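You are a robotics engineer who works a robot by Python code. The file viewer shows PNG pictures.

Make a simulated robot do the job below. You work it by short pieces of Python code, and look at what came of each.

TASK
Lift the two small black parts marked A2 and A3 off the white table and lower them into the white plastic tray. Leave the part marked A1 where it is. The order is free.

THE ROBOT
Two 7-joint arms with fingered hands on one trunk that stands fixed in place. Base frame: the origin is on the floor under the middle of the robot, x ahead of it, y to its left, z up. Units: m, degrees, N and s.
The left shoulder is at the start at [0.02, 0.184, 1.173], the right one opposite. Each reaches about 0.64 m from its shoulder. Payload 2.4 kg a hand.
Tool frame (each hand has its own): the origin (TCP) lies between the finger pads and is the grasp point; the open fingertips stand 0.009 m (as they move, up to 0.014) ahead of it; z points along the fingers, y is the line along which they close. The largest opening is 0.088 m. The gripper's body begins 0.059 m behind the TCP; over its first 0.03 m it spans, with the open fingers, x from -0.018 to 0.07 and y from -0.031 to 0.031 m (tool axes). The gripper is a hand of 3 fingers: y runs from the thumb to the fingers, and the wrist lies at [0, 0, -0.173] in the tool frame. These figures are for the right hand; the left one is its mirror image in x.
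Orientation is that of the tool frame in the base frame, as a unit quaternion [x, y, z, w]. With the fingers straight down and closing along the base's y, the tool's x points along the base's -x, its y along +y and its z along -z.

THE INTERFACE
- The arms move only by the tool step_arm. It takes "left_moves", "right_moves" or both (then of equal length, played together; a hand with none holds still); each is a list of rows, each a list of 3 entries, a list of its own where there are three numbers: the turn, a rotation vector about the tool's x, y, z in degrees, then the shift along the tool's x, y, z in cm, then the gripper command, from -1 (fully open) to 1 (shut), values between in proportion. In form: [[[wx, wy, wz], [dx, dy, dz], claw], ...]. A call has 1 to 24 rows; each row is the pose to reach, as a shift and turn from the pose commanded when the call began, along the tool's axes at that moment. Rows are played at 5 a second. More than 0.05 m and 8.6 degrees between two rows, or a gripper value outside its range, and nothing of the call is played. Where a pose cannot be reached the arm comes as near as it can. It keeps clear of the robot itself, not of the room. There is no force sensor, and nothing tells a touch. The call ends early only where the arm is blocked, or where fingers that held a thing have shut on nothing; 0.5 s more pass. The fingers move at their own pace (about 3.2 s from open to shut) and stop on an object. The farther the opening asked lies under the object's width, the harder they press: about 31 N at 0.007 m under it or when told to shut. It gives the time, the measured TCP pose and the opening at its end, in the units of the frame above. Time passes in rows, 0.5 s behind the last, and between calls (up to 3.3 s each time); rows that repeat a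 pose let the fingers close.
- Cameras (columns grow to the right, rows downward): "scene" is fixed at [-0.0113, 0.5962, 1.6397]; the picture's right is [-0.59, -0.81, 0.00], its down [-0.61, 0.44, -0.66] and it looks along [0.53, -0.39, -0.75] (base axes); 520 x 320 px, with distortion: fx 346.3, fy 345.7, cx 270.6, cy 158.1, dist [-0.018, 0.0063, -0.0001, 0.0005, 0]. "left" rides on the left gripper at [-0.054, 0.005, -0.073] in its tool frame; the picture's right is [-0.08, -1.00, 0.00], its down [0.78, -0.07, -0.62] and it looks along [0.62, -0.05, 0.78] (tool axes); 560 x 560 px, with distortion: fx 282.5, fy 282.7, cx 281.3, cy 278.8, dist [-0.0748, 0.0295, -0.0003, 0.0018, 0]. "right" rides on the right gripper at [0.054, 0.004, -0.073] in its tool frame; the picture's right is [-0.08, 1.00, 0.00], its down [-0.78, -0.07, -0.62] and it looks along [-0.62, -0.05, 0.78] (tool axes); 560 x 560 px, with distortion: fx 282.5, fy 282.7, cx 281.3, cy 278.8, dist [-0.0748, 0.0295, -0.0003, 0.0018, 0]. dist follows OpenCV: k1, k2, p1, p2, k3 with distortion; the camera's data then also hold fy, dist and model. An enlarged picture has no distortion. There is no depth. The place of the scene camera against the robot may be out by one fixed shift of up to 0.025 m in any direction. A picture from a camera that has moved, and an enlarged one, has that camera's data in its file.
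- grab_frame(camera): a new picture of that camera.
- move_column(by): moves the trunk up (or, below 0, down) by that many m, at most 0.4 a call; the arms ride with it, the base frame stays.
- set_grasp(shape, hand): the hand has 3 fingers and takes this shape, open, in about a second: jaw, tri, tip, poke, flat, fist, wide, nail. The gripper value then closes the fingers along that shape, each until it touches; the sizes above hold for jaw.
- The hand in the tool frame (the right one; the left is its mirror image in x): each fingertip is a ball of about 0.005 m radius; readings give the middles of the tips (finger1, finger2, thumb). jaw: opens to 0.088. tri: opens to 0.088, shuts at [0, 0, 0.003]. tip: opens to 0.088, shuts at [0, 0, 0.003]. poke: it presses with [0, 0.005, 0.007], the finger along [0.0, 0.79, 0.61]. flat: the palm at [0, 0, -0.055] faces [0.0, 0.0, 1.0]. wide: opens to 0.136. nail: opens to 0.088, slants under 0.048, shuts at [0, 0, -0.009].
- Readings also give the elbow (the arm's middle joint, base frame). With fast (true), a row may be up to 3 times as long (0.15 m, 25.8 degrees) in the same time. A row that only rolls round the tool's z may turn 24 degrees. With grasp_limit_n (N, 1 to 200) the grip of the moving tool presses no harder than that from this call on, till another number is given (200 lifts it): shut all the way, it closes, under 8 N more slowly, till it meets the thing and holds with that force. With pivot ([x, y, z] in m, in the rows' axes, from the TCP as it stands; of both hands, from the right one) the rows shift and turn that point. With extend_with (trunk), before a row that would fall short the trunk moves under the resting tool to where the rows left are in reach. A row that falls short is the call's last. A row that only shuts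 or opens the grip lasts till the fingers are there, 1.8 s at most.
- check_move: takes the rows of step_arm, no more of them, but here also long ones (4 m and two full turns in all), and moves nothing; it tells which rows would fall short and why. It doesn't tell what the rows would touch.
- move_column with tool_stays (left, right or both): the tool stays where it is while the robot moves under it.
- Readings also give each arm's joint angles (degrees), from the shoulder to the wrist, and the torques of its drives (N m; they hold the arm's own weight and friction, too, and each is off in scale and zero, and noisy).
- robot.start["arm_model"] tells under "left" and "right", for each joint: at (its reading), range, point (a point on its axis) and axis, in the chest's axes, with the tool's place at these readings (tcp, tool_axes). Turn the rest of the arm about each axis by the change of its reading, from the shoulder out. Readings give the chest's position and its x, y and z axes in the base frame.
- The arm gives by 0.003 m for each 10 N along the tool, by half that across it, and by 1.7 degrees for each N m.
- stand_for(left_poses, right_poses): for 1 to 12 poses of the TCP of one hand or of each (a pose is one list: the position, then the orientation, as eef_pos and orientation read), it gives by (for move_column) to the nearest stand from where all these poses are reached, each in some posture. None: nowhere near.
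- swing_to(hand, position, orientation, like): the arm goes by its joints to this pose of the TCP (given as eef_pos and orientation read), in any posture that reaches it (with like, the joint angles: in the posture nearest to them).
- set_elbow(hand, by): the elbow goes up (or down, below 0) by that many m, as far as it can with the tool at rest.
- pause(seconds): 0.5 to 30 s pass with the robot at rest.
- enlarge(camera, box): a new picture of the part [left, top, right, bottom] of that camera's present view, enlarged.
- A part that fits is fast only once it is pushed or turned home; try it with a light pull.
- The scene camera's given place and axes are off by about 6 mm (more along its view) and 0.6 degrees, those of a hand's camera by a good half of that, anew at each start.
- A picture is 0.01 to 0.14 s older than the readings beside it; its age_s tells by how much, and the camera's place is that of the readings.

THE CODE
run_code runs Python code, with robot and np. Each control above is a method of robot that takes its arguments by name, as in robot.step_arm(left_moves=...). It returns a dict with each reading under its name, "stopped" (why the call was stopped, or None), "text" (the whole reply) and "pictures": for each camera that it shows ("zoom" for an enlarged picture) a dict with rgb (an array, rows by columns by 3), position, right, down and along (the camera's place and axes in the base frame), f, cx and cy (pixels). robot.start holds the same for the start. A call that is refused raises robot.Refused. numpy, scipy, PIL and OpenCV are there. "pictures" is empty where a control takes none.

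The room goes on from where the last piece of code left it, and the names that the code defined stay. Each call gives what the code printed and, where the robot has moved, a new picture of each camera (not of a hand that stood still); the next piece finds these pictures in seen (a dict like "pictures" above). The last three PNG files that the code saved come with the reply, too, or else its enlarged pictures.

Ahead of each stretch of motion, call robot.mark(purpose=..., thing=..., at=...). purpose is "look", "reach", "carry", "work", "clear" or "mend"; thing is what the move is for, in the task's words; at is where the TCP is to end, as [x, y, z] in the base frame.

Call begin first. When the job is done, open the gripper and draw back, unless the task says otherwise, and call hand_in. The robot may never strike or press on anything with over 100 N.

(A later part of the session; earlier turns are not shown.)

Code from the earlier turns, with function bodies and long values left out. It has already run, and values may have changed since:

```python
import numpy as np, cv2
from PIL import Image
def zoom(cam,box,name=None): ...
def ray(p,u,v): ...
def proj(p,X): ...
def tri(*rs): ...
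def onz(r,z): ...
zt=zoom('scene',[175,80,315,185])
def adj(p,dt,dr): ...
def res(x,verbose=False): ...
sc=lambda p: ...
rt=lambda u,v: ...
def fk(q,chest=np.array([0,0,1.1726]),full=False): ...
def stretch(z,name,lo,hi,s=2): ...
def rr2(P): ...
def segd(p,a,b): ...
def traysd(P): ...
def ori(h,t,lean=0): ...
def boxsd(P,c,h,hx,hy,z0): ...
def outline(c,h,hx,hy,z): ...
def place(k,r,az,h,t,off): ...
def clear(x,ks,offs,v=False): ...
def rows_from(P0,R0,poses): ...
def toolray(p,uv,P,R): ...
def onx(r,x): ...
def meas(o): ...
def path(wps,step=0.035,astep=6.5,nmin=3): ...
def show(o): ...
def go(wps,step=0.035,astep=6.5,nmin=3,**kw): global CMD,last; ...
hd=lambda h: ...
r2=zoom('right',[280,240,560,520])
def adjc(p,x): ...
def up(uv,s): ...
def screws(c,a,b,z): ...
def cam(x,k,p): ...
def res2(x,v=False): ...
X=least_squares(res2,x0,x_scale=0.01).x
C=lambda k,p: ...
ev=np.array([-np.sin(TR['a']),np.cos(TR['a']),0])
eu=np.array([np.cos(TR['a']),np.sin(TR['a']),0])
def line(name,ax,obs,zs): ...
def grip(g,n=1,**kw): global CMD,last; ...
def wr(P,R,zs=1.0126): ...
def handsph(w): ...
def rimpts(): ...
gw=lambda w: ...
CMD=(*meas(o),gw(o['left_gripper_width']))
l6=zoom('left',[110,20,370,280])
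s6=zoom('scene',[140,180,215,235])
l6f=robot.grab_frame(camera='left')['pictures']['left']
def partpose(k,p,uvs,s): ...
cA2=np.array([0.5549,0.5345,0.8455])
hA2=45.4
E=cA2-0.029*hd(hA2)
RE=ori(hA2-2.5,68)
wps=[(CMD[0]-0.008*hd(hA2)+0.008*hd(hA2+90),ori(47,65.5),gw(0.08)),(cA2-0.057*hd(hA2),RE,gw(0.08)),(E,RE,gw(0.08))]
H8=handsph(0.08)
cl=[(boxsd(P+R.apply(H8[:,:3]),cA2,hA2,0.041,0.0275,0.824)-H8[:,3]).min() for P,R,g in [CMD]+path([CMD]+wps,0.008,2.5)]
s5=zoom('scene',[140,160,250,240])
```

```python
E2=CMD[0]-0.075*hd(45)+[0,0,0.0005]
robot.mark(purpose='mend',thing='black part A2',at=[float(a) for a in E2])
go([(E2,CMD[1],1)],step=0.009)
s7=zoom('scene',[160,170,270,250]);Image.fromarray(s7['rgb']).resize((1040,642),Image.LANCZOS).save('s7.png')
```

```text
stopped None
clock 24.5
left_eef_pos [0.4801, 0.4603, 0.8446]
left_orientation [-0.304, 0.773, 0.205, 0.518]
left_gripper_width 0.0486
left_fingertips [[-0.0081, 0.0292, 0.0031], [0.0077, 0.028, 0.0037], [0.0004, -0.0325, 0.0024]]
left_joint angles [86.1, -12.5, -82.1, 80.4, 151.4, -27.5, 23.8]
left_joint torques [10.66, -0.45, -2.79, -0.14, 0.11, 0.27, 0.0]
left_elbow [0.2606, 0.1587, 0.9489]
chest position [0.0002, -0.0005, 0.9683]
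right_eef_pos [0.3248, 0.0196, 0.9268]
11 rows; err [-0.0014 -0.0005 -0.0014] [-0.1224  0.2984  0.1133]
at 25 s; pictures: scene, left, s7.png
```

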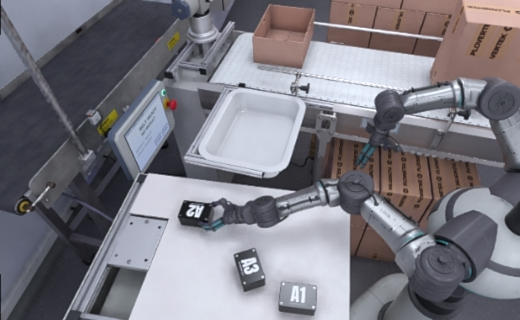

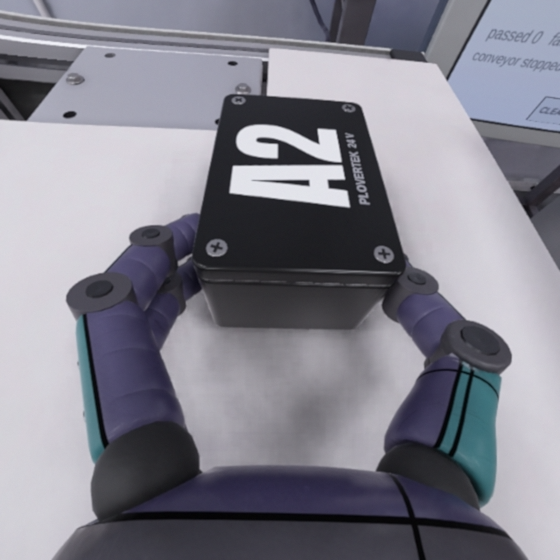

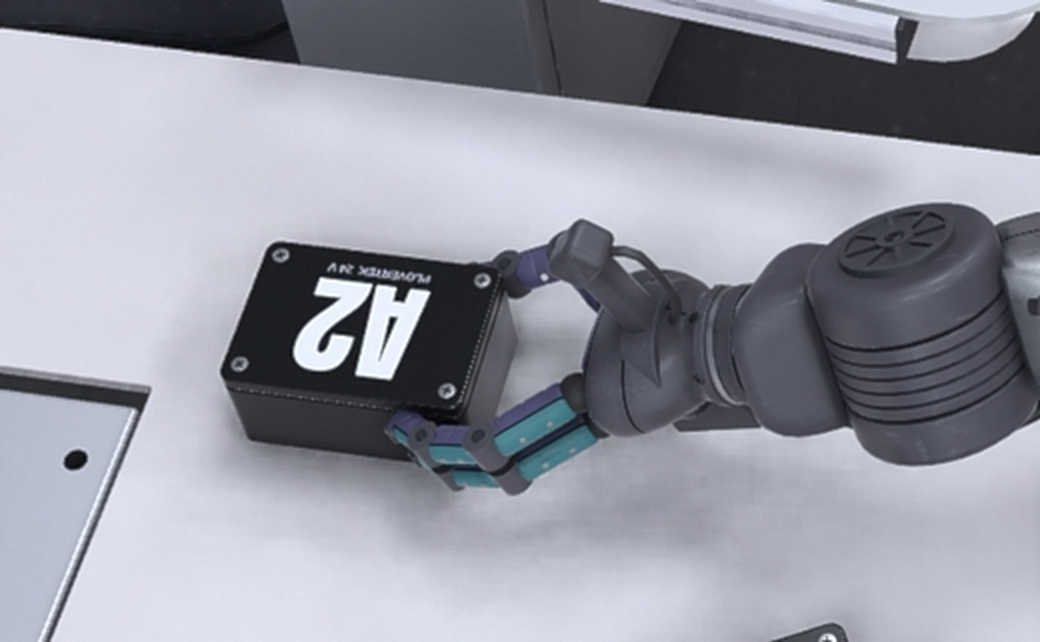

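```python
a,ha=partpose('s',s7,[(447,390),(239,364),(281,255),(482,280)],2)
b,hb=partpose('l',seen['left'],[(216,247),(239,101),(349,107),(384,254)],1)
cA2=(a+b)/2;hA2=(ha+hb)/2;cA2[2]=0.8478
G2=cA2-0.003*hd(hA2);RG=ori(hA2,47);print(G2,hA2,wr(G2,RG,0.968))
robot.mark(purpose='mend',thing='black part A2',at=[float(a) for a in G2])
grip(gw(0.076))
if last['left_gripper_width']>0.07:
    go([(G2,RG,gw(0.076))],step=0.01,astep=4.5)
s7=zoom('scene',[160,170,270,250]);Image.fromarray(s7['rgb']).resize((1040,642),Image.LANCZOS).save('s7.png')
```

```text
[0.5043 0.4797 0.8606] [0.0698 0.0428 0.0695 0.0426] [  45.6909  -45.1798 -134.5443  135.2035]
[0.5047 0.4805 0.8606] [0.0698 0.0437 0.0716 0.0443] [  44.5643  -42.5285 -134.9284  135.0954]
[0.5024 0.478  0.8478] 45.19738185831458 0.44353076090294097
stopped None
clock 26.1
left_eef_pos [0.4802, 0.4602, 0.8447]
left_orientation [-0.304, 0.772, 0.204, 0.519]
left_gripper_width 0.0752
left_fingertips [[-0.0086, 0.0428, 0.0036], [0.0081, 0.0422, 0.0041], [0.0003, -0.044, 0.0016]]
left_joint angles [86.1, -12.5, -82.0, 80.3, 151.4, -27.5, 23.9]
left_joint torques [9.67, -0.25, -2.79, 0.05, 0.12, 0.12, -0.04]
left_elbow [0.2606, 0.1587, 0.9489]
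chest position [0.0002, -0.0005, 0.9683]
right_eef_pos [0.3248, 0.0196, 0.9268]
stopped None
clock 28.0
left_eef_pos [0.5018, 0.4779, 0.847]
left_orientation [-0.353, 0.846, 0.152, 0.368]
left_gripper_width 0.0757
left_fingertips [[-0.0086, 0.0428, 0.0036], [0.0081, 0.0422, 0.0041], [0.0003, -0.044, 0.0016]]
left_joint angles [97.6, 5.7, -71.9, 48.2, 79.6, -34.7, 79.4]
left_joint torques [9.73, -1.04, -2.12, -1.33, 0.1, 0.38, -0.02]
left_elbow [0.2555, 0.2308, 0.9915]
chest position [0.0002, -0.0005, 0.9683]
right_eef_pos [0.3248, 0.0196, 0.9268]
7 rows; err [-0.0006 -0.0001 -0.0008] [-0.1385 -0.0746  0.0346]
at 28 s; pictures: scene, left, s7.png
```

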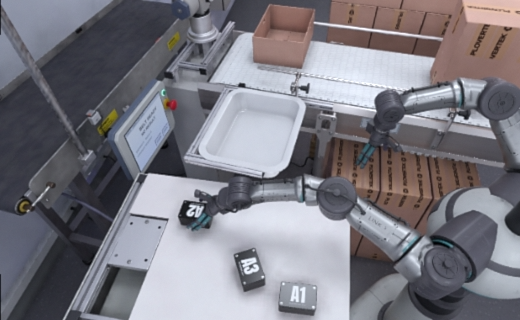

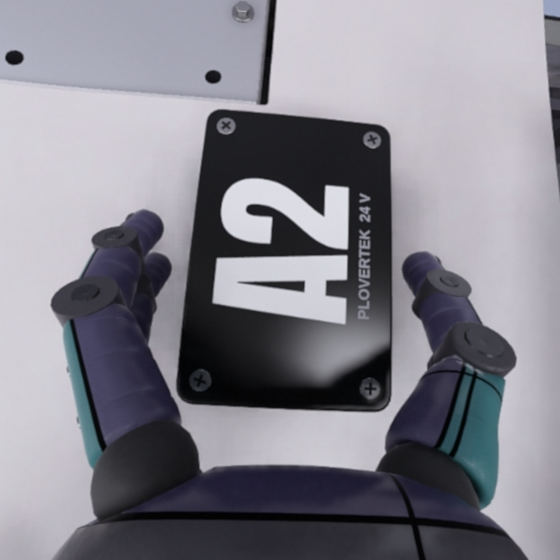

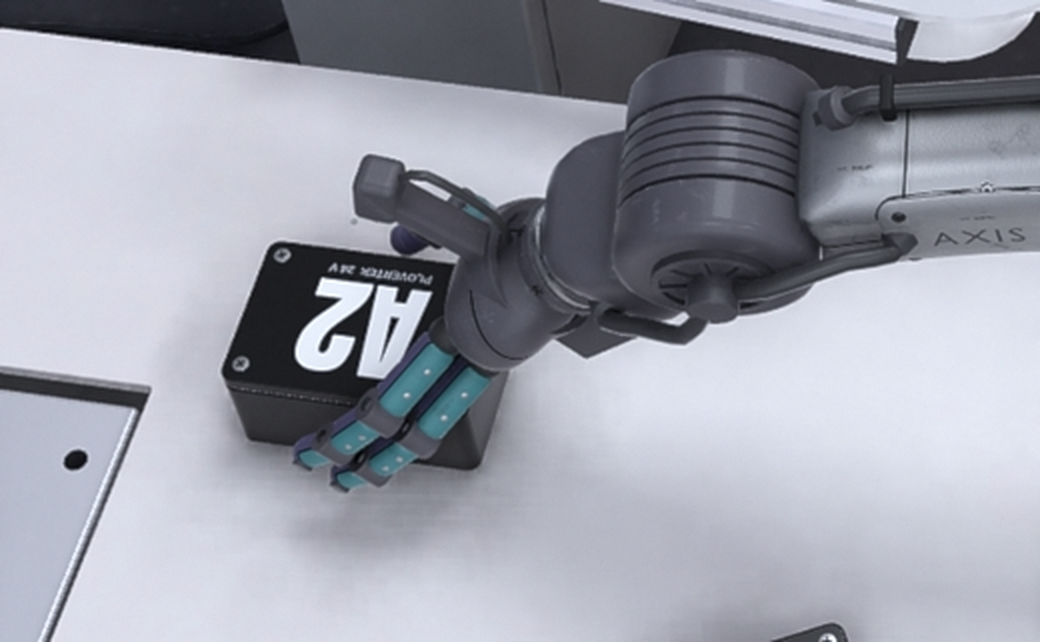

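```python
grip(1,grasp_limit_n=16);stg=last;lg=robot.grab_frame(camera='left')['pictures']['left'];Image.fromarray(lg['rgb']).save('lg.png')
robot.mark(purpose='carry',thing='black part A2',at=[0.595,0.174,0.863])
if 0.04<last['left_gripper_width']<0.06:
    go([(CMD[0]+[0,0,0.02],CMD[1],1)],step=0.008)
s7=zoom('scene',[160,170,270,250]);Image.fromarray(s7['rgb']).resize((1040,642),Image.LANCZOS).save('s7.png')
```

```text
stopped None
clock 30.2
left_eef_pos [0.502, 0.4777, 0.8469]
left_orientation [-0.353, 0.846, 0.152, 0.368]
left_gripper_width 0.0484
left_fingertips [[-0.0078, 0.0281, 0.0025], [0.0075, 0.029, 0.0043], [-0.0001, -0.0309, 0.0018]]
left_joint angles [97.5, 5.6, -71.9, 48.2, 79.7, -34.6, 79.3]
left_joint torques [10.27, -0.73, -2.04, -1.08, 0.06, 0.29, -0.01]
left_elbow [0.2549, 0.2326, 0.9893]
chest position [0.0002, -0.0005, 0.9683]
right_eef_pos [0.3248, 0.0196, 0.9268]
stopped None
clock 31.4
left_eef_pos [0.5018, 0.4774, 0.8687]
left_orientation [-0.352, 0.846, 0.152, 0.37]
left_gripper_width 0.0484
left_fingertips [[-0.0078, 0.0281, 0.0025], [0.0075, 0.029, 0.0043], [0.0, -0.032, 0.0023]]
left_joint angles [99.9, 5.6, -73.1, 47.7, 77.6, -37.1, 80.6]
left_joint torques [10.0, -0.52, -2.36, -1.27, -0.01, 0.3, -0.01]
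left_elbow [0.2532, 0.2324, 0.9991]
chest position [0.0002, -0.0004, 0.9683]
right_eef_pos [0.3248, 0.0197, 0.9268]
4 rows; err [-0.0006 -0.0006  0.0009] [-0.0155 -0.2511 -0.0976]
at 31 s; pictures: scene, left, lg.png, s7.png
```

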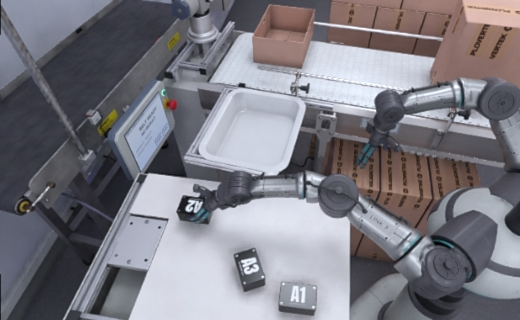

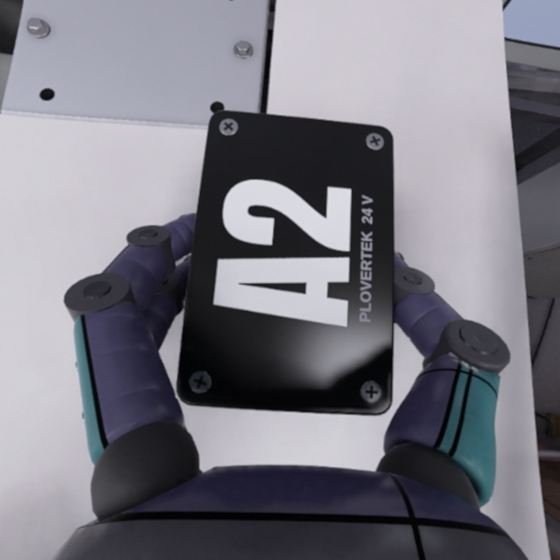

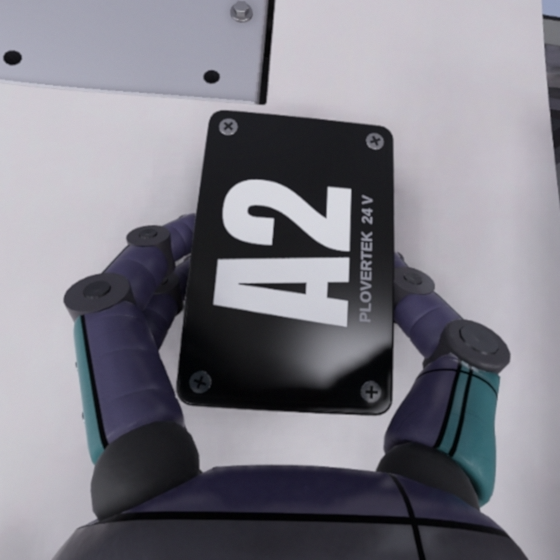

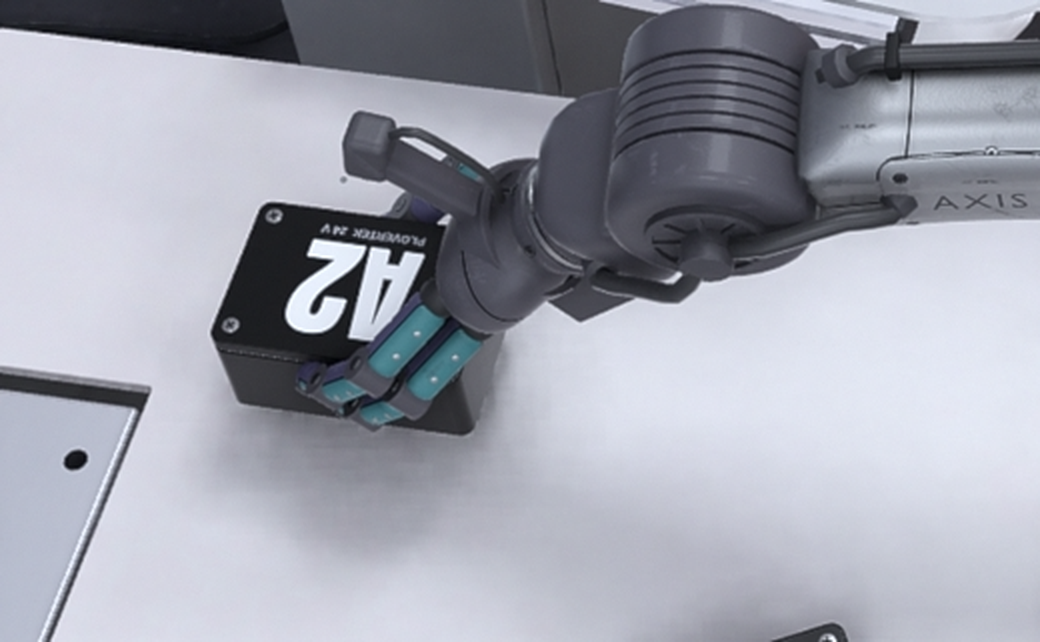

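```python
def partpts(P,R,t):
    h=np.degrees(np.arctan2(*R.apply([0,1,0])[[1,0]]))-90
    return np.vstack([outline((P+0.003*hd(h))[:2],h,0.041,0.0275,P[2]+dz) for dz in(-0.023,-0.005,0.013)])
H5=handsph(0.055)
def report(wps,step,astep,t,H=H5):
    ps=path([CMD]+wps,step,astep)
    print(np.array([[*P,wr(P,R,last['chest position'][2]),(traysd(P+R.apply(H[:,:3]))-H[:,3]).min(),traysd(partpts(P,R,t)).min()] for P,R,g in ps]))
    return min(min((traysd(P+R.apply(H[:,:3]))-H[:,3]).min(),traysd(partpts(P,R,t)).min()) for P,R,g in ps)
wps=[(np.array([0.503,0.462,0.935]),ori(42,47),1),(np.array([0.533,0.385,0.957]),ori(25,47),1),(np.array([0.565,0.25,0.953]),ori(-4,47),1),(np.array([0.586,0.180,0.915]),ori(-18.7,47),1)]
m=report(wps,0.025,5,47)
if m>0.012:
    go(wps,step=0.025,astep=5)
    s8=zoom('scene',[185,70,345,190]);Image.fromarray(s8['rgb']).resize((1040,642),Image.LANCZOS).save('s8.png')
    l8=robot.grab_frame(camera='left')['pictures']['left']
    im=cv2.resize(l8['rgb'],None,fx=2,fy=2,interpolation=cv2.INTER_CUBIC).copy()
    rp=rimpts();rp=np.vstack([np.linspace(a,b,6) for a,b in zip(rp,np.roll(rp,-1,0))])
    for p in rp:
        q=proj(C('l',l8),p)*2+0.5
        if abs(q).max()<2000:cv2.circle(im,tuple(q.astype(int)),2,(255,0,0),-1)
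    Image.fromarray(im).save('ov.png')
```

```text
[[0.5024 0.4777 0.8769 0.444  0.0767 0.0975]
 [0.5024 0.476  0.8942 0.4442 0.0764 0.0955]
 [0.5026 0.4709 0.9167 0.4442 0.079  0.0923]
 [0.5029 0.4639 0.9324 0.4434 0.0802 0.0871]
 [0.5052 0.4535 0.9413 0.4408 0.076  0.0808]
 [0.5127 0.4352 0.9487 0.4396 0.0633 0.0632]
 [0.5224 0.4129 0.9542 0.4394 0.0507 0.042 ]
 [0.5311 0.3907 0.9569 0.4389 0.0443 0.0304]
 [0.537  0.371  0.957  0.4371 0.0435 0.03  ]
 [0.542  0.3511 0.9568 0.4353 0.0433 0.0298]
 [0.5466 0.3311 0.9564 0.434  0.04   0.0294]
 [0.551  0.311  0.9558 0.4334 0.0366 0.0288]
 [0.5552 0.291  0.9551 0.4337 0.0359 0.0281]
 [0.5597 0.2714 0.9542 0.435  0.0362 0.0272]
 [0.5644 0.2522 0.9531 0.4377 0.0437 0.0277]
 [0.5695 0.2336 0.9494 0.4409 0.0529 0.0346]
 [0.5749 0.2154 0.9404 0.4441 0.0543 0.0334]
 [0.5804 0.1975 0.9283 0.4479 0.0402 0.0245]
 [0.5841 0.1858 0.9194 0.451  0.0306 0.0198]
 [0.586  0.18   0.915  0.4528 0.0257 0.0175]]
stopped None
clock 35.8
left_eef_pos [0.5858, 0.1799, 0.9153]
left_orientation [0.151, 0.905, -0.064, 0.392]
left_gripper_width 0.0484
left_fingertips [[-0.0078, 0.0281, 0.0025], [0.0075, 0.029, 0.0043], [-0.0002, -0.0314, 0.0022]]
left_joint angles [109.9, -10.2, -51.4, 38.9, 86.5, -51.6, 36.9]
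left_joint torques [11.04, -0.03, -1.58, -2.13, 0.17, 0.14, -0.02]
left_elbow [0.2494, 0.1615, 1.0338]
chest position [0.0003, -0.0005, 0.9682]
right_eef_pos [0.3249, 0.0196, 0.9268]
20 rows; err [-0.0002 -0.0001  0.0003] [ 0.1975  0.1278 -0.1818]
at 36 s; pictures: scene, left, s8.png, ov.png
```

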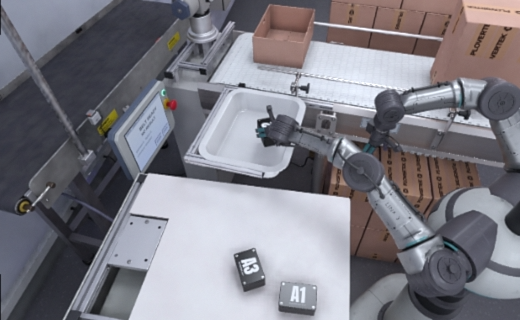

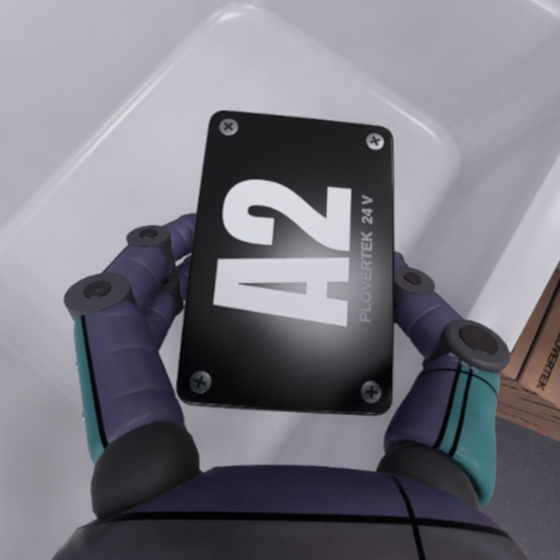

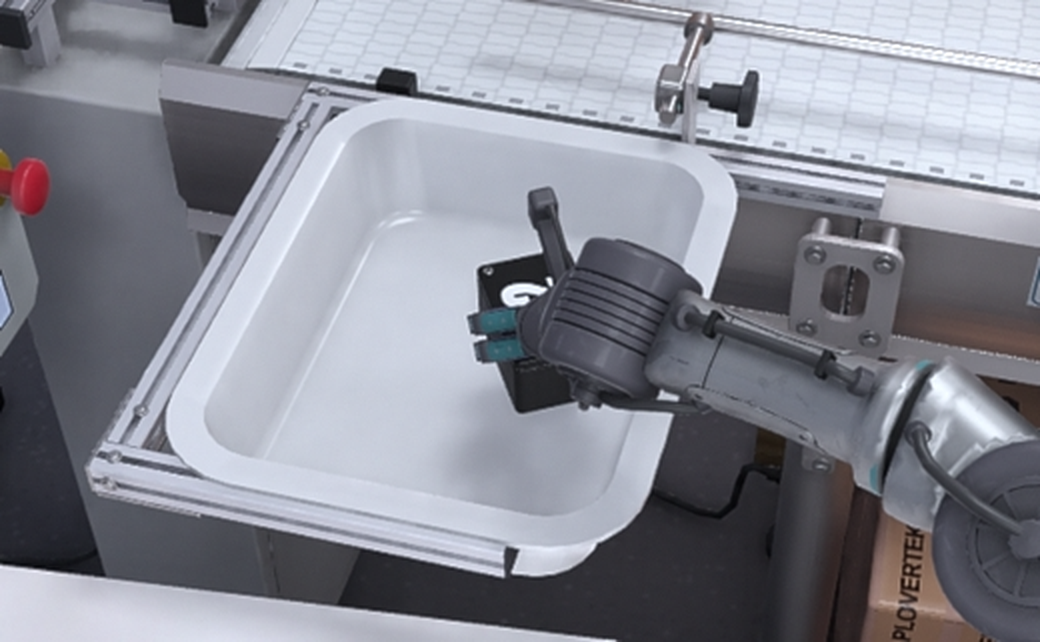

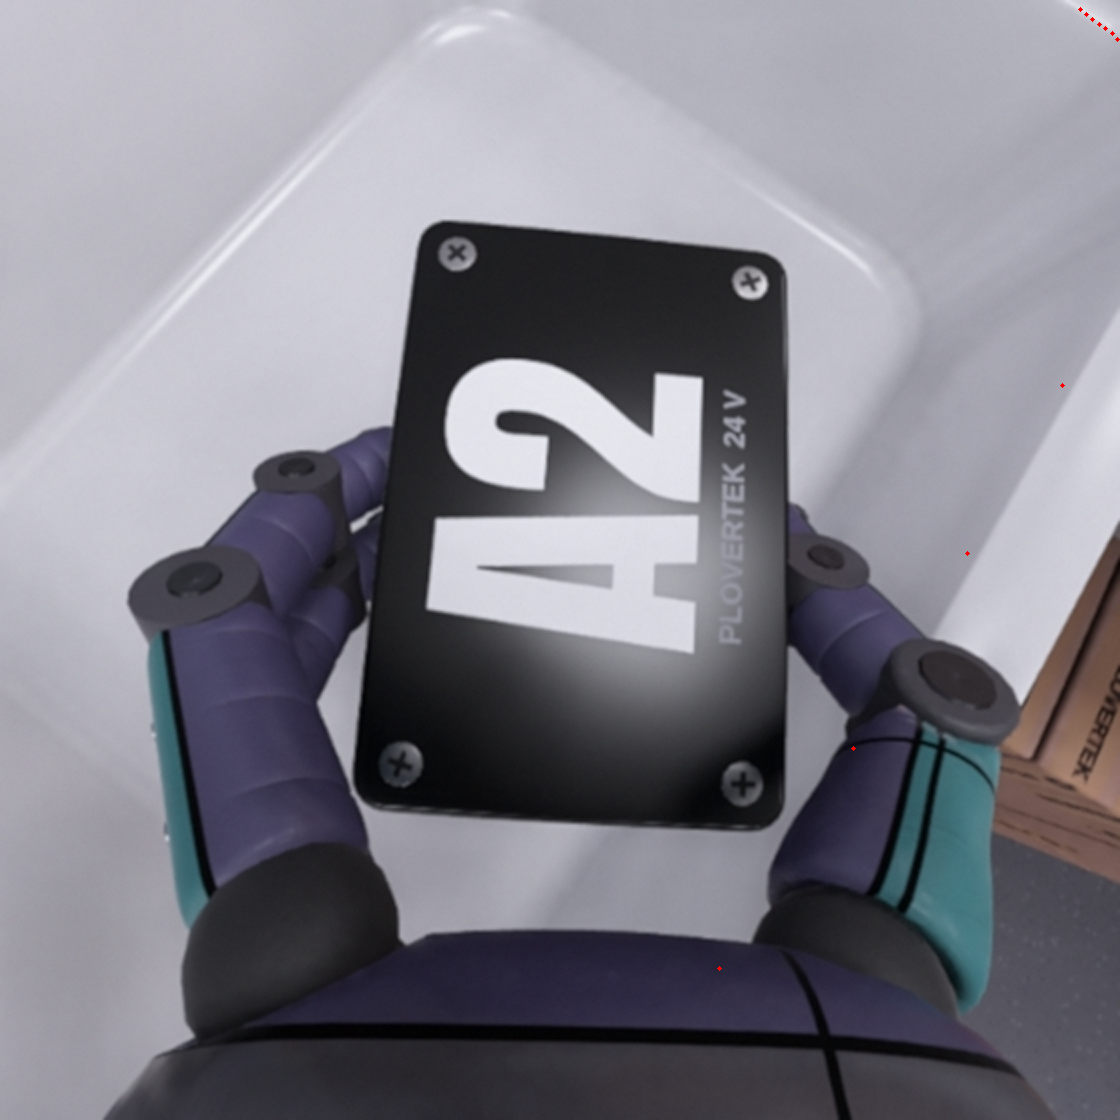

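```python
line('fillet',ev,[('l',l8,2,[(300,180),(165,315)]),('r',r2,2,[(825,631),(1020,567)]),('s',zt,3,[(715,320),(530,685)])],(0.835,0.84,0.845))
line('fillet2',eu,[('l',l8,2,[(780,207),(850,257)]),('l',l8,2,[(20,700),(150,795)])],(0.835,0.84,0.845))
r9=zoom('right',[290,320,560,500]);Image.fromarray(r9['rgb']).resize((1120,1120),Image.LANCZOS).save('r9.png')
D2=np.array([0.596,0.174,0.8625])
report([(D2+[-0.001,0,0.02],ori(-18.7,47),1),(D2,ori(-18.7,47),1)],0.01,5,47)
```

```text
fillet
  0.835 [array([0.0999, 0.1015]), array([0.1168, 0.1173]), array([0.1003, 0.1008])]
  0.84 [array([0.0953, 0.0968]), array([0.1047, 0.1052]), array([0.0981, 0.0986])]
  0.845 [array([0.0907, 0.0921]), array([0.0926, 0.0931]), array([0.0959, 0.0964])]
fillet2
  0.835 [array([0.133 , 0.1322]), array([-0.1376, -0.1354])]
  0.84 [array([0.1279, 0.1271]), array([-0.1346, -0.1325])]
  0.845 [array([0.1227, 0.1219]), array([-0.1316, -0.1296])]
[[0.5872 0.1792 0.9122 0.4535 0.024  0.0175]
 [0.5894 0.1776 0.9066 0.4548 0.0209 0.0175]
 [0.5921 0.1756 0.8981 0.4564 0.0156 0.0174]
 [0.5941 0.1743 0.8894 0.4575 0.0115 0.0171]
 [0.5952 0.174  0.8806 0.4578 0.0103 0.0167]
 [0.5957 0.174  0.8716 0.4579 0.0096 0.016 ]
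 [0.596  0.174  0.8656 0.4579 0.0091 0.0155]
 [0.596  0.174  0.8625 0.4578 0.008  0.0152]]
at 36 s; pictures: r9.png
```

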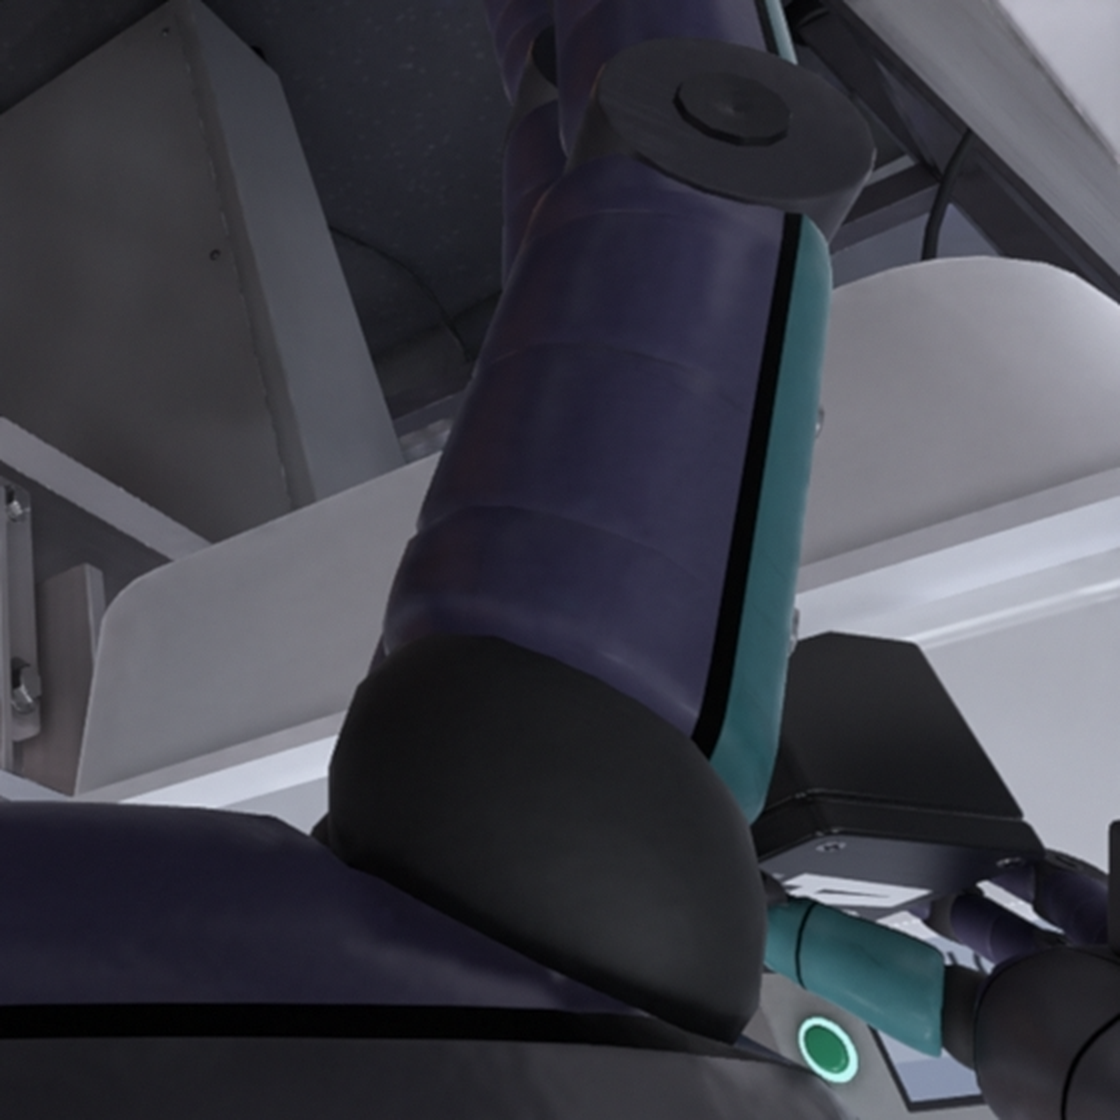

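```python
D2=np.array([0.596,0.1735,0.8615])
robot.mark(purpose='carry',thing='black part A2',at=[float(a) for a in D2])
go([(D2+[-0.001,0,0.02],ori(-18.7,47),1),(D2,ori(-18.7,47),1)],step=0.009)
s8=zoom('scene',[185,70,345,190]);Image.fromarray(s8['rgb']).resize((1040,642),Image.LANCZOS).save('s8.png')
s9=zoom('scene',[245,115,300,160],'s9.png')
```

```text
stopped None
clock 37.5
left_eef_pos [0.5944, 0.171, 0.8632]
left_orientation [0.151, 0.905, -0.064, 0.394]
left_gripper_width 0.0479
left_fingertips [[-0.0078, 0.0281, 0.0025], [0.0075, 0.029, 0.0043], [-0.001, -0.0323, 0.0013]]
left_joint angles [102.4, -8.9, -48.9, 34.0, 86.9, -45.4, 36.2]
left_joint torques [8.64, 0.51, -0.94, -0.68, -0.11, 0.07, -0.04]
left_elbow [0.2565, 0.1684, 1.0031]
chest position [0.0, -0.0006, 0.9683]
right_eef_pos [0.3246, 0.0195, 0.9269]
8 rows; err [-0.0016 -0.0025  0.0017] [ 0.1632 -0.0795 -0.1668]
at 38 s; pictures: scene, left, s8.png, s9.png
```

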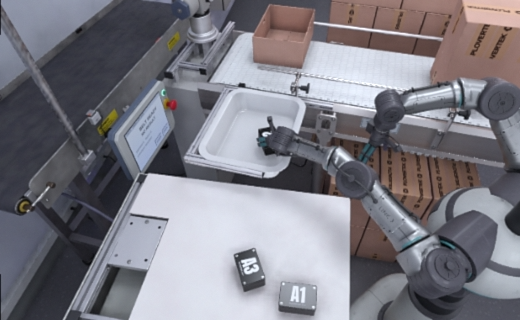

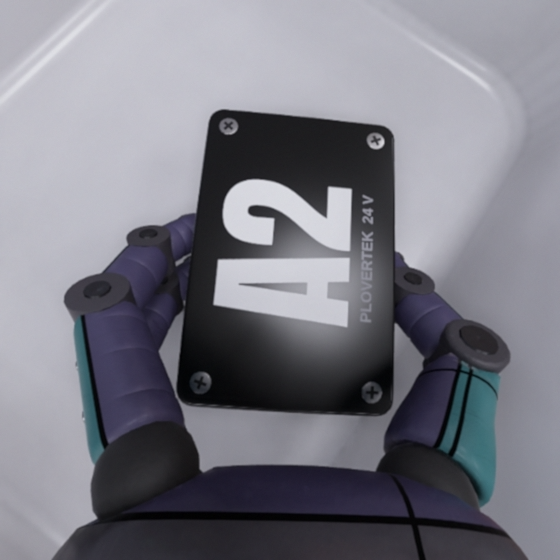

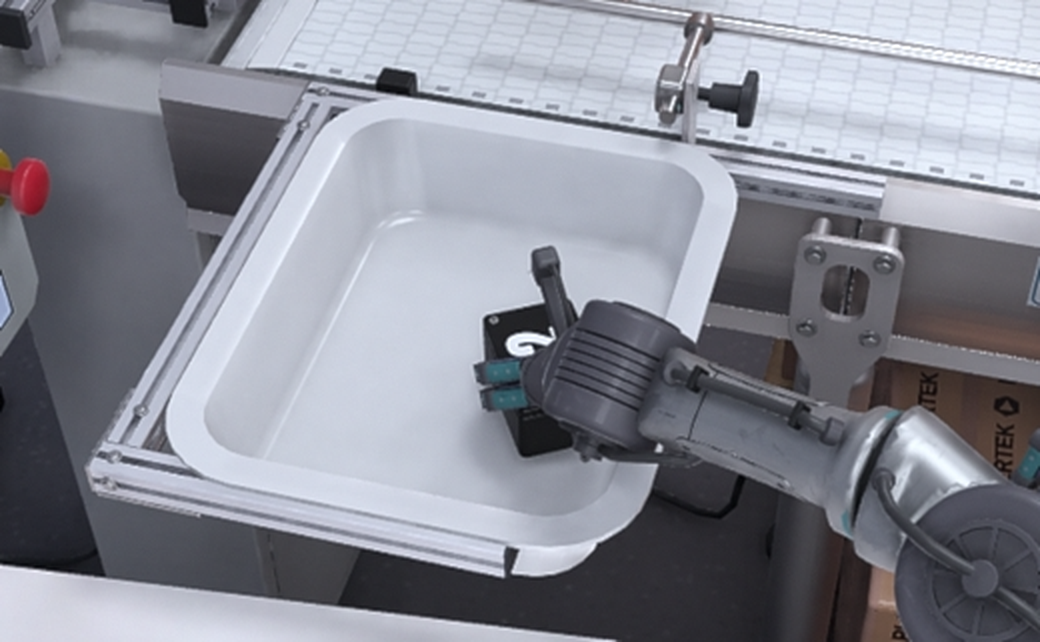

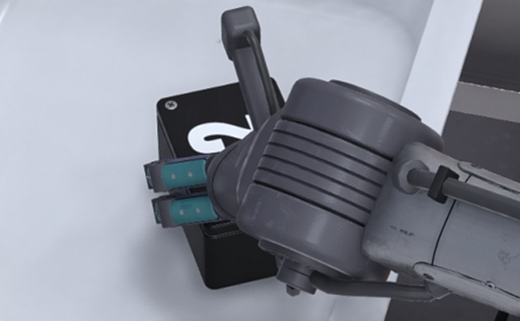

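```python
robot.mark(purpose='clear',thing='black part A2',at=[0.583,0.176,0.915])
grip(gw(0.066))
assert last['left_gripper_width']>0.061
CMD=(*meas(last),gw(0.066))
cA3=np.array([0.2926,0.4506,0.8475]);hA3=-17.1
G3=cA3-0.003*hd(hA3);R3=ori(hA3,49.5);pre3=G3-0.015*hd(hA3)+[0,0,0.05]
wps=[(CMD[0]-0.009*hd(-18.7)+[0,0,0.05],ori(-18.7,47),gw(0.066)),(np.array([0.55,0.215,0.948]),ori(-18.5,47.5),gw(0.078)),(np.array([0.42,0.35,0.95]),ori(-17.5,49),gw(0.078)),(np.array([0.31,0.44,0.93]),R3,gw(0.078)),(pre3,R3,gw(0.078))]
ck=robot.check_move(left_moves=rows_from(CMD[0],CMD[1],wps+[(G3,R3,0)]))['text'];print(ck)
H7=handsph(0.07)
ps=path([CMD]+wps,0.03,6)
cl=np.array([[(traysd(P+R.apply(H7[:,:3]))-H7[:,3]).min(),(boxsd(P+R.apply(H7[:,:3]),CMD[0]+0.003*hd(-18.7),-18.7,0.041,0.0275,0.839)-H7[:,3]).min()] for P,R,g in ps]);print(cl.T)
if 'every row' in ck and cl.min()>0.003:
    robot.mark(purpose='reach',thing='black part A3',at=[float(a) for a in G3])
    go(wps,step=0.03,astep=6)
    s8=zoom('scene',[185,70,345,190]);Image.fromarray(s8['rgb']).resize((1040,642),Image.LANCZOS).save('s8.png')
    l9=zoom('left',[160,100,420,360]);Image.fromarray(l9['rgb']).resize((1120,1120),Image.LANCZOS).save('l9.png')
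```

```text
stopped None
clock 39.0
left_eef_pos [0.5936, 0.1726, 0.8614]
left_orientation [0.15, 0.905, -0.063, 0.393]
left_gripper_width 0.0669
left_fingertips [[-0.0082, 0.0377, 0.0036], [0.008, 0.0381, 0.0044], [0.0007, -0.0388, 0.0034]]
left_joint angles [102.5, -9.0, -48.6, 34.7, 87.1, -45.3, 35.6]
left_joint torques [11.11, -0.4, -1.27, -1.95, 0.14, 0.14, -0.03]
left_elbow [0.2583, 0.1648, 1.0048]
chest position [0.0002, -0.0005, 0.9682]
right_eef_pos [0.3248, 0.0195, 0.9268]
every row is in reach
left fingertips at the last pose, as now bent (base frame): [[0.31, 0.485, 0.85], [0.3, 0.488, 0.838], [0.282, 0.413, 0.845]]
[[0.0067 0.0084 0.0157 0.0279 0.0389 0.0415 0.0351 0.0299 0.0302 0.0364
  0.0367 0.0453 0.0622 0.0827 0.1054 0.129  0.1525 0.1749 0.1954 0.2135
  0.2252 0.2311]
 [0.0065 0.0072 0.0231 0.0426 0.06   0.0667 0.0751 0.0878 0.1037 0.1222
  0.1429 0.1649 0.1873 0.2102 0.234  0.258  0.2816 0.3038 0.324  0.3415
  0.3522 0.3576]]
stopped None
clock 43.7
left_eef_pos [0.2759, 0.4545, 0.8965]
left_orientation [0.136, 0.898, -0.064, 0.413]
left_gripper_width 0.0791
left_fingertips [[-0.0085, 0.0448, 0.0042], [0.0082, 0.045, 0.0046], [-0.0005, -0.0453, 0.0031]]
left_joint angles [141.5, 23.9, -72.3, 98.9, 82.8, -82.0, -42.0]
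left_joint torques [4.59, -3.2, -1.49, -1.68, 0.12, -0.18, -0.07]
left_elbow [0.1571, 0.3029, 1.1248]
chest position [0.0001, -0.0004, 0.9678]
right_eef_pos [0.3247, 0.0197, 0.9269]
22 rows; err [ 0.0005 -0.0014 -0.001 ] [-0.1189  0.1214 -0.1926]
at 44 s; pictures: scene, left, s8.png, l9.png
```

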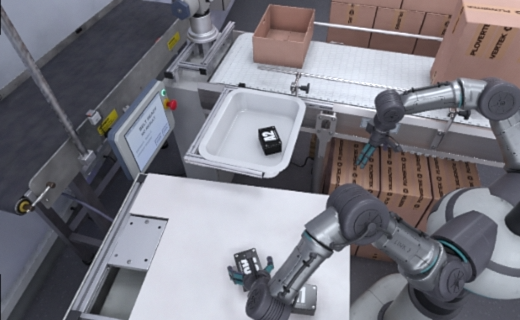

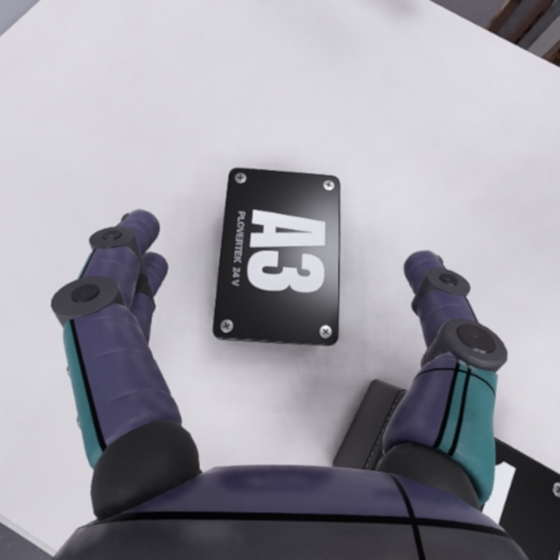

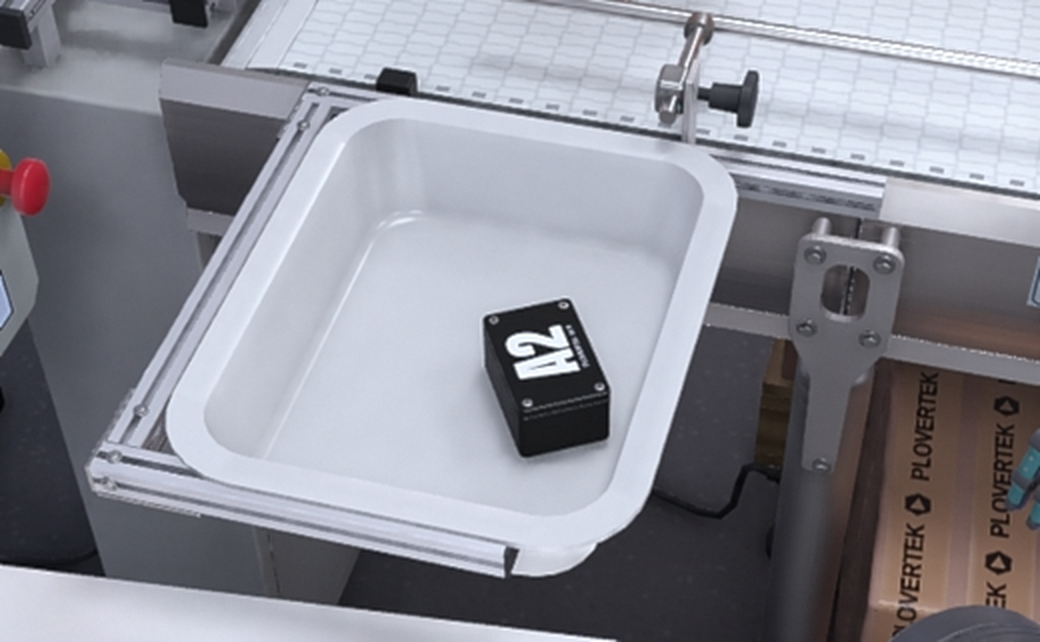

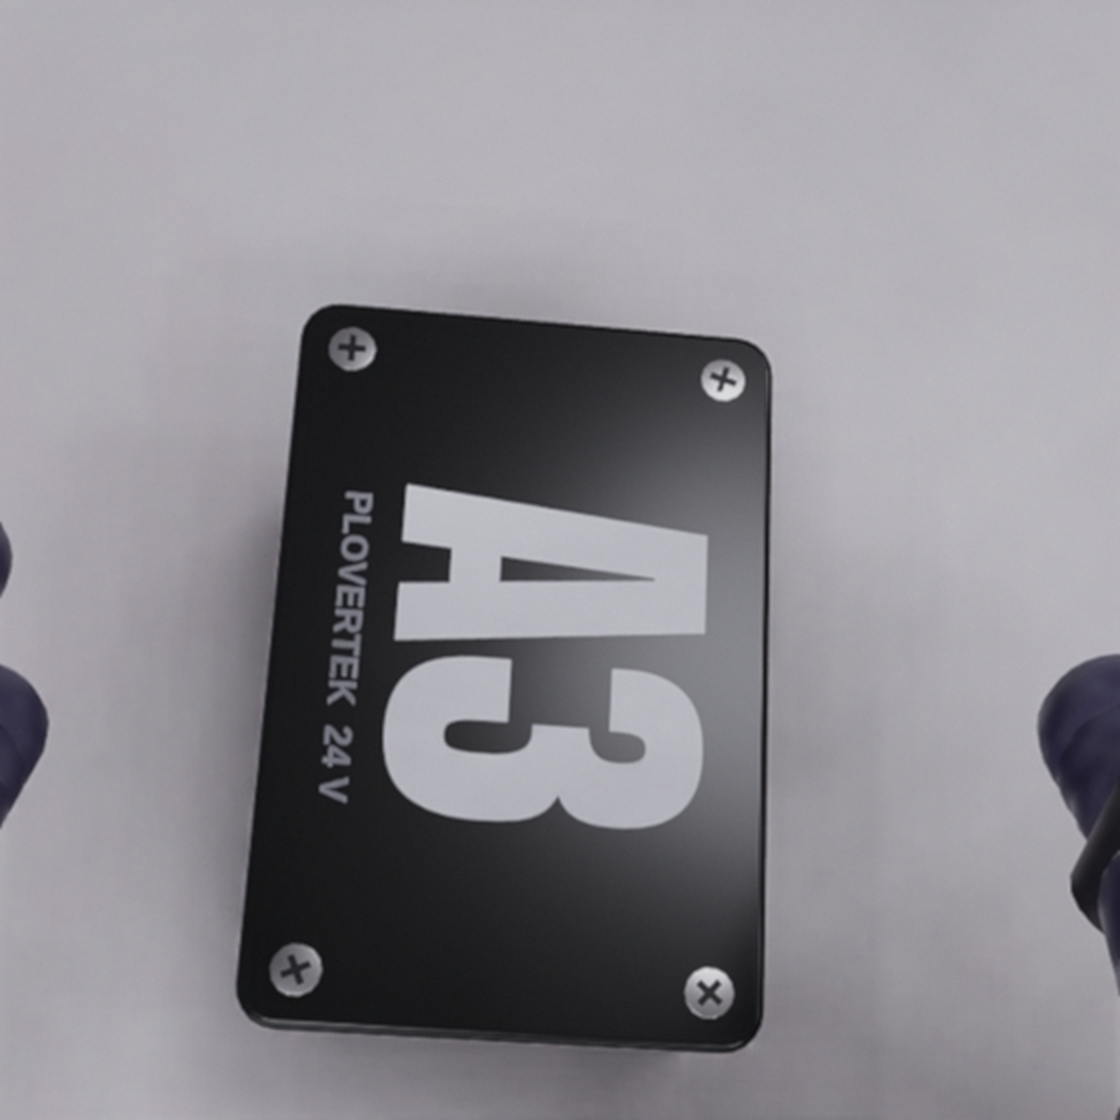

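```python
c,h=partpose('l',l9,[(296,969),(352,348),(723,380),(709,992)],2)
PA2=np.array([onz(ray(C('s',s8),*up(q,2)),0.876) for q in[(527,402),(494,320),(564,305),(600,386)]]);tA2=PA2.mean(0);d=PA2[1]-PA2[0]+PA2[2]-PA2[3];thA2=np.degrees(np.arctan2(d[1],d[0]));print('A2 in tray',tA2,thA2)
G3=np.r_[c[:2],0.8478]-0.003*hd(h);R3=ori(h,49.5)
a1=(boxsd(G3+R3.apply(H8[:,:3]),X[21:23],46.6,0.041,0.0275,0.824)-H8[:,3]).min();print(G3,h,'A1 clearance',a1)
if np.linalg.norm(c[:2]-cA3[:2])<0.005 and a1>0.01:
    robot.mark(purpose='reach',thing='black part A3',at=[float(a) for a in G3])
    go([(G3,R3,gw(0.074))],step=0.014)
    if last['stopped'] is None and np.linalg.norm(meas(last)[0]-G3)<0.004:
        grip(1,grasp_limit_n=16);stg=last
    s7=zoom('scene',[200,230,330,320]);Image.fromarray(s7['rgb']).resize((1040,642),Image.LANCZOS).save('s7.png')
```

```text
[0.2922 0.4516 0.8606] [0.0694 0.0425 0.0694 0.0424] [ -17.3194 -107.347   162.5966   72.6565]
A2 in tray [0.5976 0.1694 0.876 ] -19.171106726082318
[0.2893 0.4525 0.8478] -17.36139277575742 A1 clearance 0.0267650890325987
stopped None
clock 45.1
left_eef_pos [0.2901, 0.4514, 0.8487]
left_orientation [0.136, 0.899, -0.065, 0.412]
left_gripper_width 0.0735
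left_fingertips [[-0.0076, 0.042, 0.0031], [0.0084, 0.0432, 0.0039], [0.0003, -0.0427, 0.0023]]
left_joint angles [136.4, 28.8, -63.9, 99.0, 87.3, -75.7, -47.7]
left_joint torques [4.96, -3.88, -1.15, -1.65, 0.16, -0.22, -0.03]
left_elbow [0.1636, 0.3197, 1.101]
chest position [0.0001, -0.0005, 0.9678]
right_eef_pos [0.3247, 0.0196, 0.9269]
5 rows; err [ 0.0008 -0.0011  0.0009] [-0.1985  0.2876  0.0298]
stopped None
clock 47.0
left_eef_pos [0.2902, 0.4514, 0.849]
left_orientation [0.135, 0.898, -0.064, 0.413]
left_gripper_width 0.0481
left_fingertips [[-0.0082, 0.0281, 0.0047], [0.0078, 0.0283, 0.0039], [0.0001, -0.0332, 0.0031]]
left_joint angles [136.4, 28.7, -63.9, 99.0, 87.3, -75.7, -47.7]
left_joint torques [5.14, -3.58, -1.21, -1.96, 0.19, -0.26, -0.03]
left_elbow [0.1636, 0.3197, 1.101]
chest position [0.0001, -0.0005, 0.9678]
right_eef_pos [0.3247, 0.0196, 0.9268]
at 47 s; pictures: scene, left, s7.png
```

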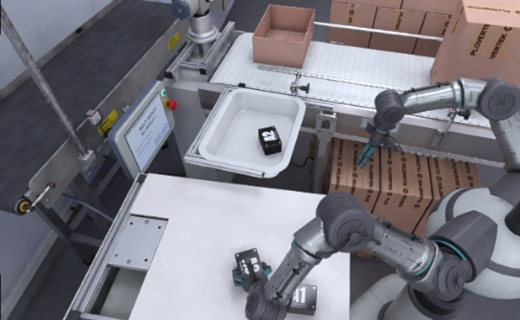

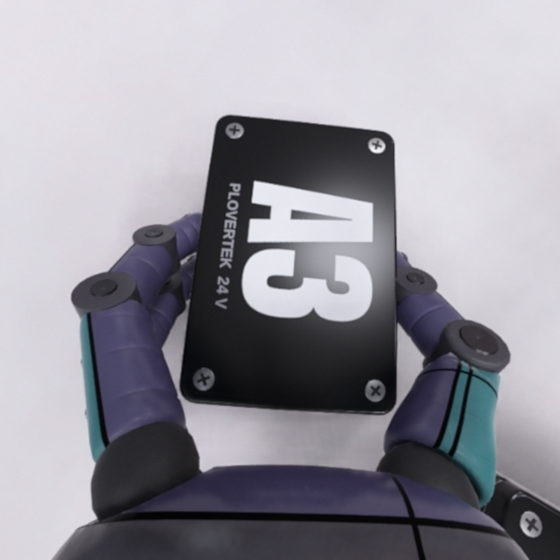

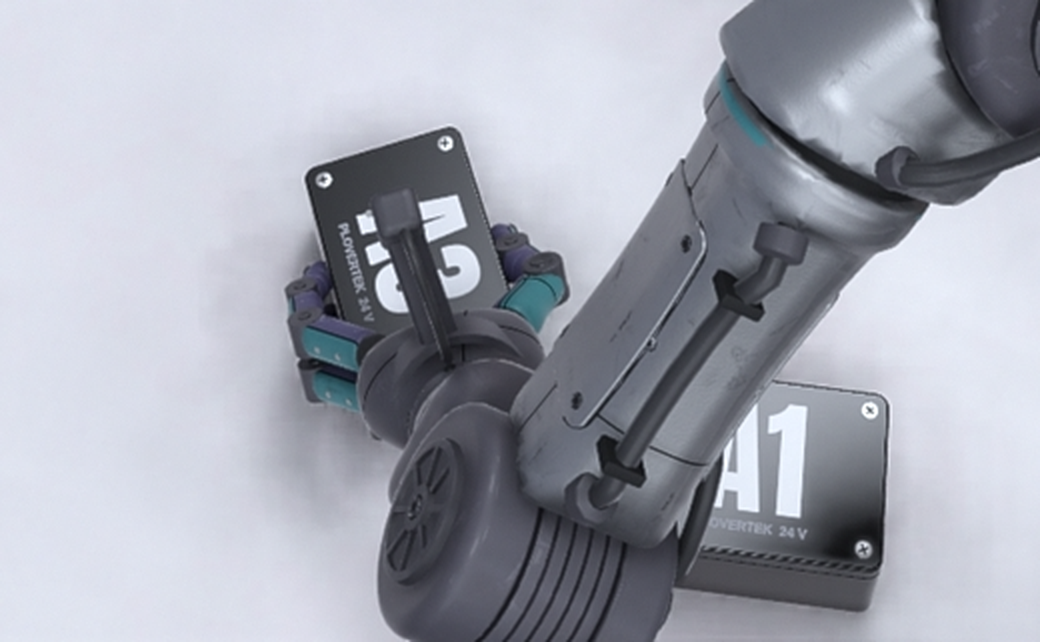

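```python
D3=np.array([0.603,0.2615,0.8635]);RD=ori(10,49.5)
Hh=D3+RD.apply(H7[:,:3]);print('to A2',(boxsd(Hh,tA2,thA2,0.041,0.0275,0.839)-H7[:,3]).min(),'to tray',(traysd(Hh)-H7[:,3]).min(),wr(D3,RD,0.968))
wps=[(CMD[0]+[0.002,-0.001,0.03],R3,1),(np.array([0.34,0.425,0.935]),ori(-12,49.5),1),(np.array([0.45,0.35,0.958]),ori(0,49.5),1),(np.array([0.56,0.275,0.953]),ori(9,49.5),1),(np.array([0.594,0.259,0.915]),RD,1)]
m=report(wps,0.025,5,49.5)
if m>0.012:
    robot.mark(purpose='carry',thing='black part A3',at=[float(a) for a in D3])
    go(wps,step=0.025,astep=5)
    s8=zoom('scene',[185,70,345,190]);Image.fromarray(s8['rgb']).resize((1040,642),Image.LANCZOS).save('s8.png')
```

```text
to A2 0.008252827394360443 to tray 0.01000406133457841 0.45729432591685554
[[0.2894 0.4525 0.8551 0.3399 0.2264 0.195 ]
 [0.2904 0.452  0.8691 0.3402 0.2227 0.1919]
 [0.2938 0.4502 0.8874 0.3396 0.2162 0.1869]
 [0.3042 0.4448 0.9053 0.3386 0.2031 0.1756]
 [0.3191 0.4368 0.9211 0.3386 0.1864 0.1595]
 [0.335  0.4279 0.9325 0.3392 0.1693 0.1423]
 [0.3497 0.4191 0.9388 0.3388 0.1531 0.1265]
 [0.3653 0.4089 0.9442 0.3387 0.1356 0.1098]
 [0.382  0.3976 0.9489 0.3397 0.1173 0.0922]
 [0.3993 0.3855 0.9527 0.3421 0.099  0.0743]
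 [0.4168 0.3731 0.9556 0.3459 0.0815 0.0572]
 [0.4343 0.3608 0.9574 0.3512 0.066  0.0424]
 [0.4514 0.349  0.958  0.3576 0.0536 0.0326]
 [0.4687 0.3369 0.9579 0.3657 0.0457 0.0309]
 [0.4864 0.3242 0.9575 0.3753 0.0443 0.0305]
 [0.5041 0.3114 0.957  0.3861 0.0437 0.03  ]
 [0.5216 0.2991 0.9561 0.3979 0.037  0.0291]
 [0.5384 0.2879 0.955  0.4104 0.0357 0.028 ]
 [0.5541 0.2783 0.9536 0.4229 0.0343 0.0266]
 [0.5685 0.2706 0.9492 0.4345 0.0326 0.0222]
 [0.5817 0.2642 0.9342 0.4434 0.0283 0.0158]
 [0.59   0.2606 0.9214 0.449  0.0244 0.0212]
 [0.594  0.259  0.915  0.4519 0.0227 0.0242]]
stopped None
clock 52.8
left_eef_pos [0.5931, 0.2586, 0.9156]
left_orientation [-0.08, 0.906, 0.035, 0.415]
left_gripper_width 0.0478
left_fingertips [[-0.0082, 0.0281, 0.0047], [0.0078, 0.0283, 0.0039], [0.0001, -0.0332, 0.0031]]
left_joint angles [106.3, -10.1, -63.3, 38.7, 78.5, -41.3, 67.8]
left_joint torques [10.95, -0.12, -1.94, -1.75, 0.04, 0.29, 0.0]
left_elbow [0.2543, 0.1678, 1.0226]
chest position [0.0009, 0.0006, 0.9669]
right_eef_pos [0.3249, 0.0196, 0.9268]
23 rows; err [-0.0009 -0.0004  0.0006] [-0.2191  0.2598  0.0137]
at 53 s; pictures: scene, left, s8.png
```

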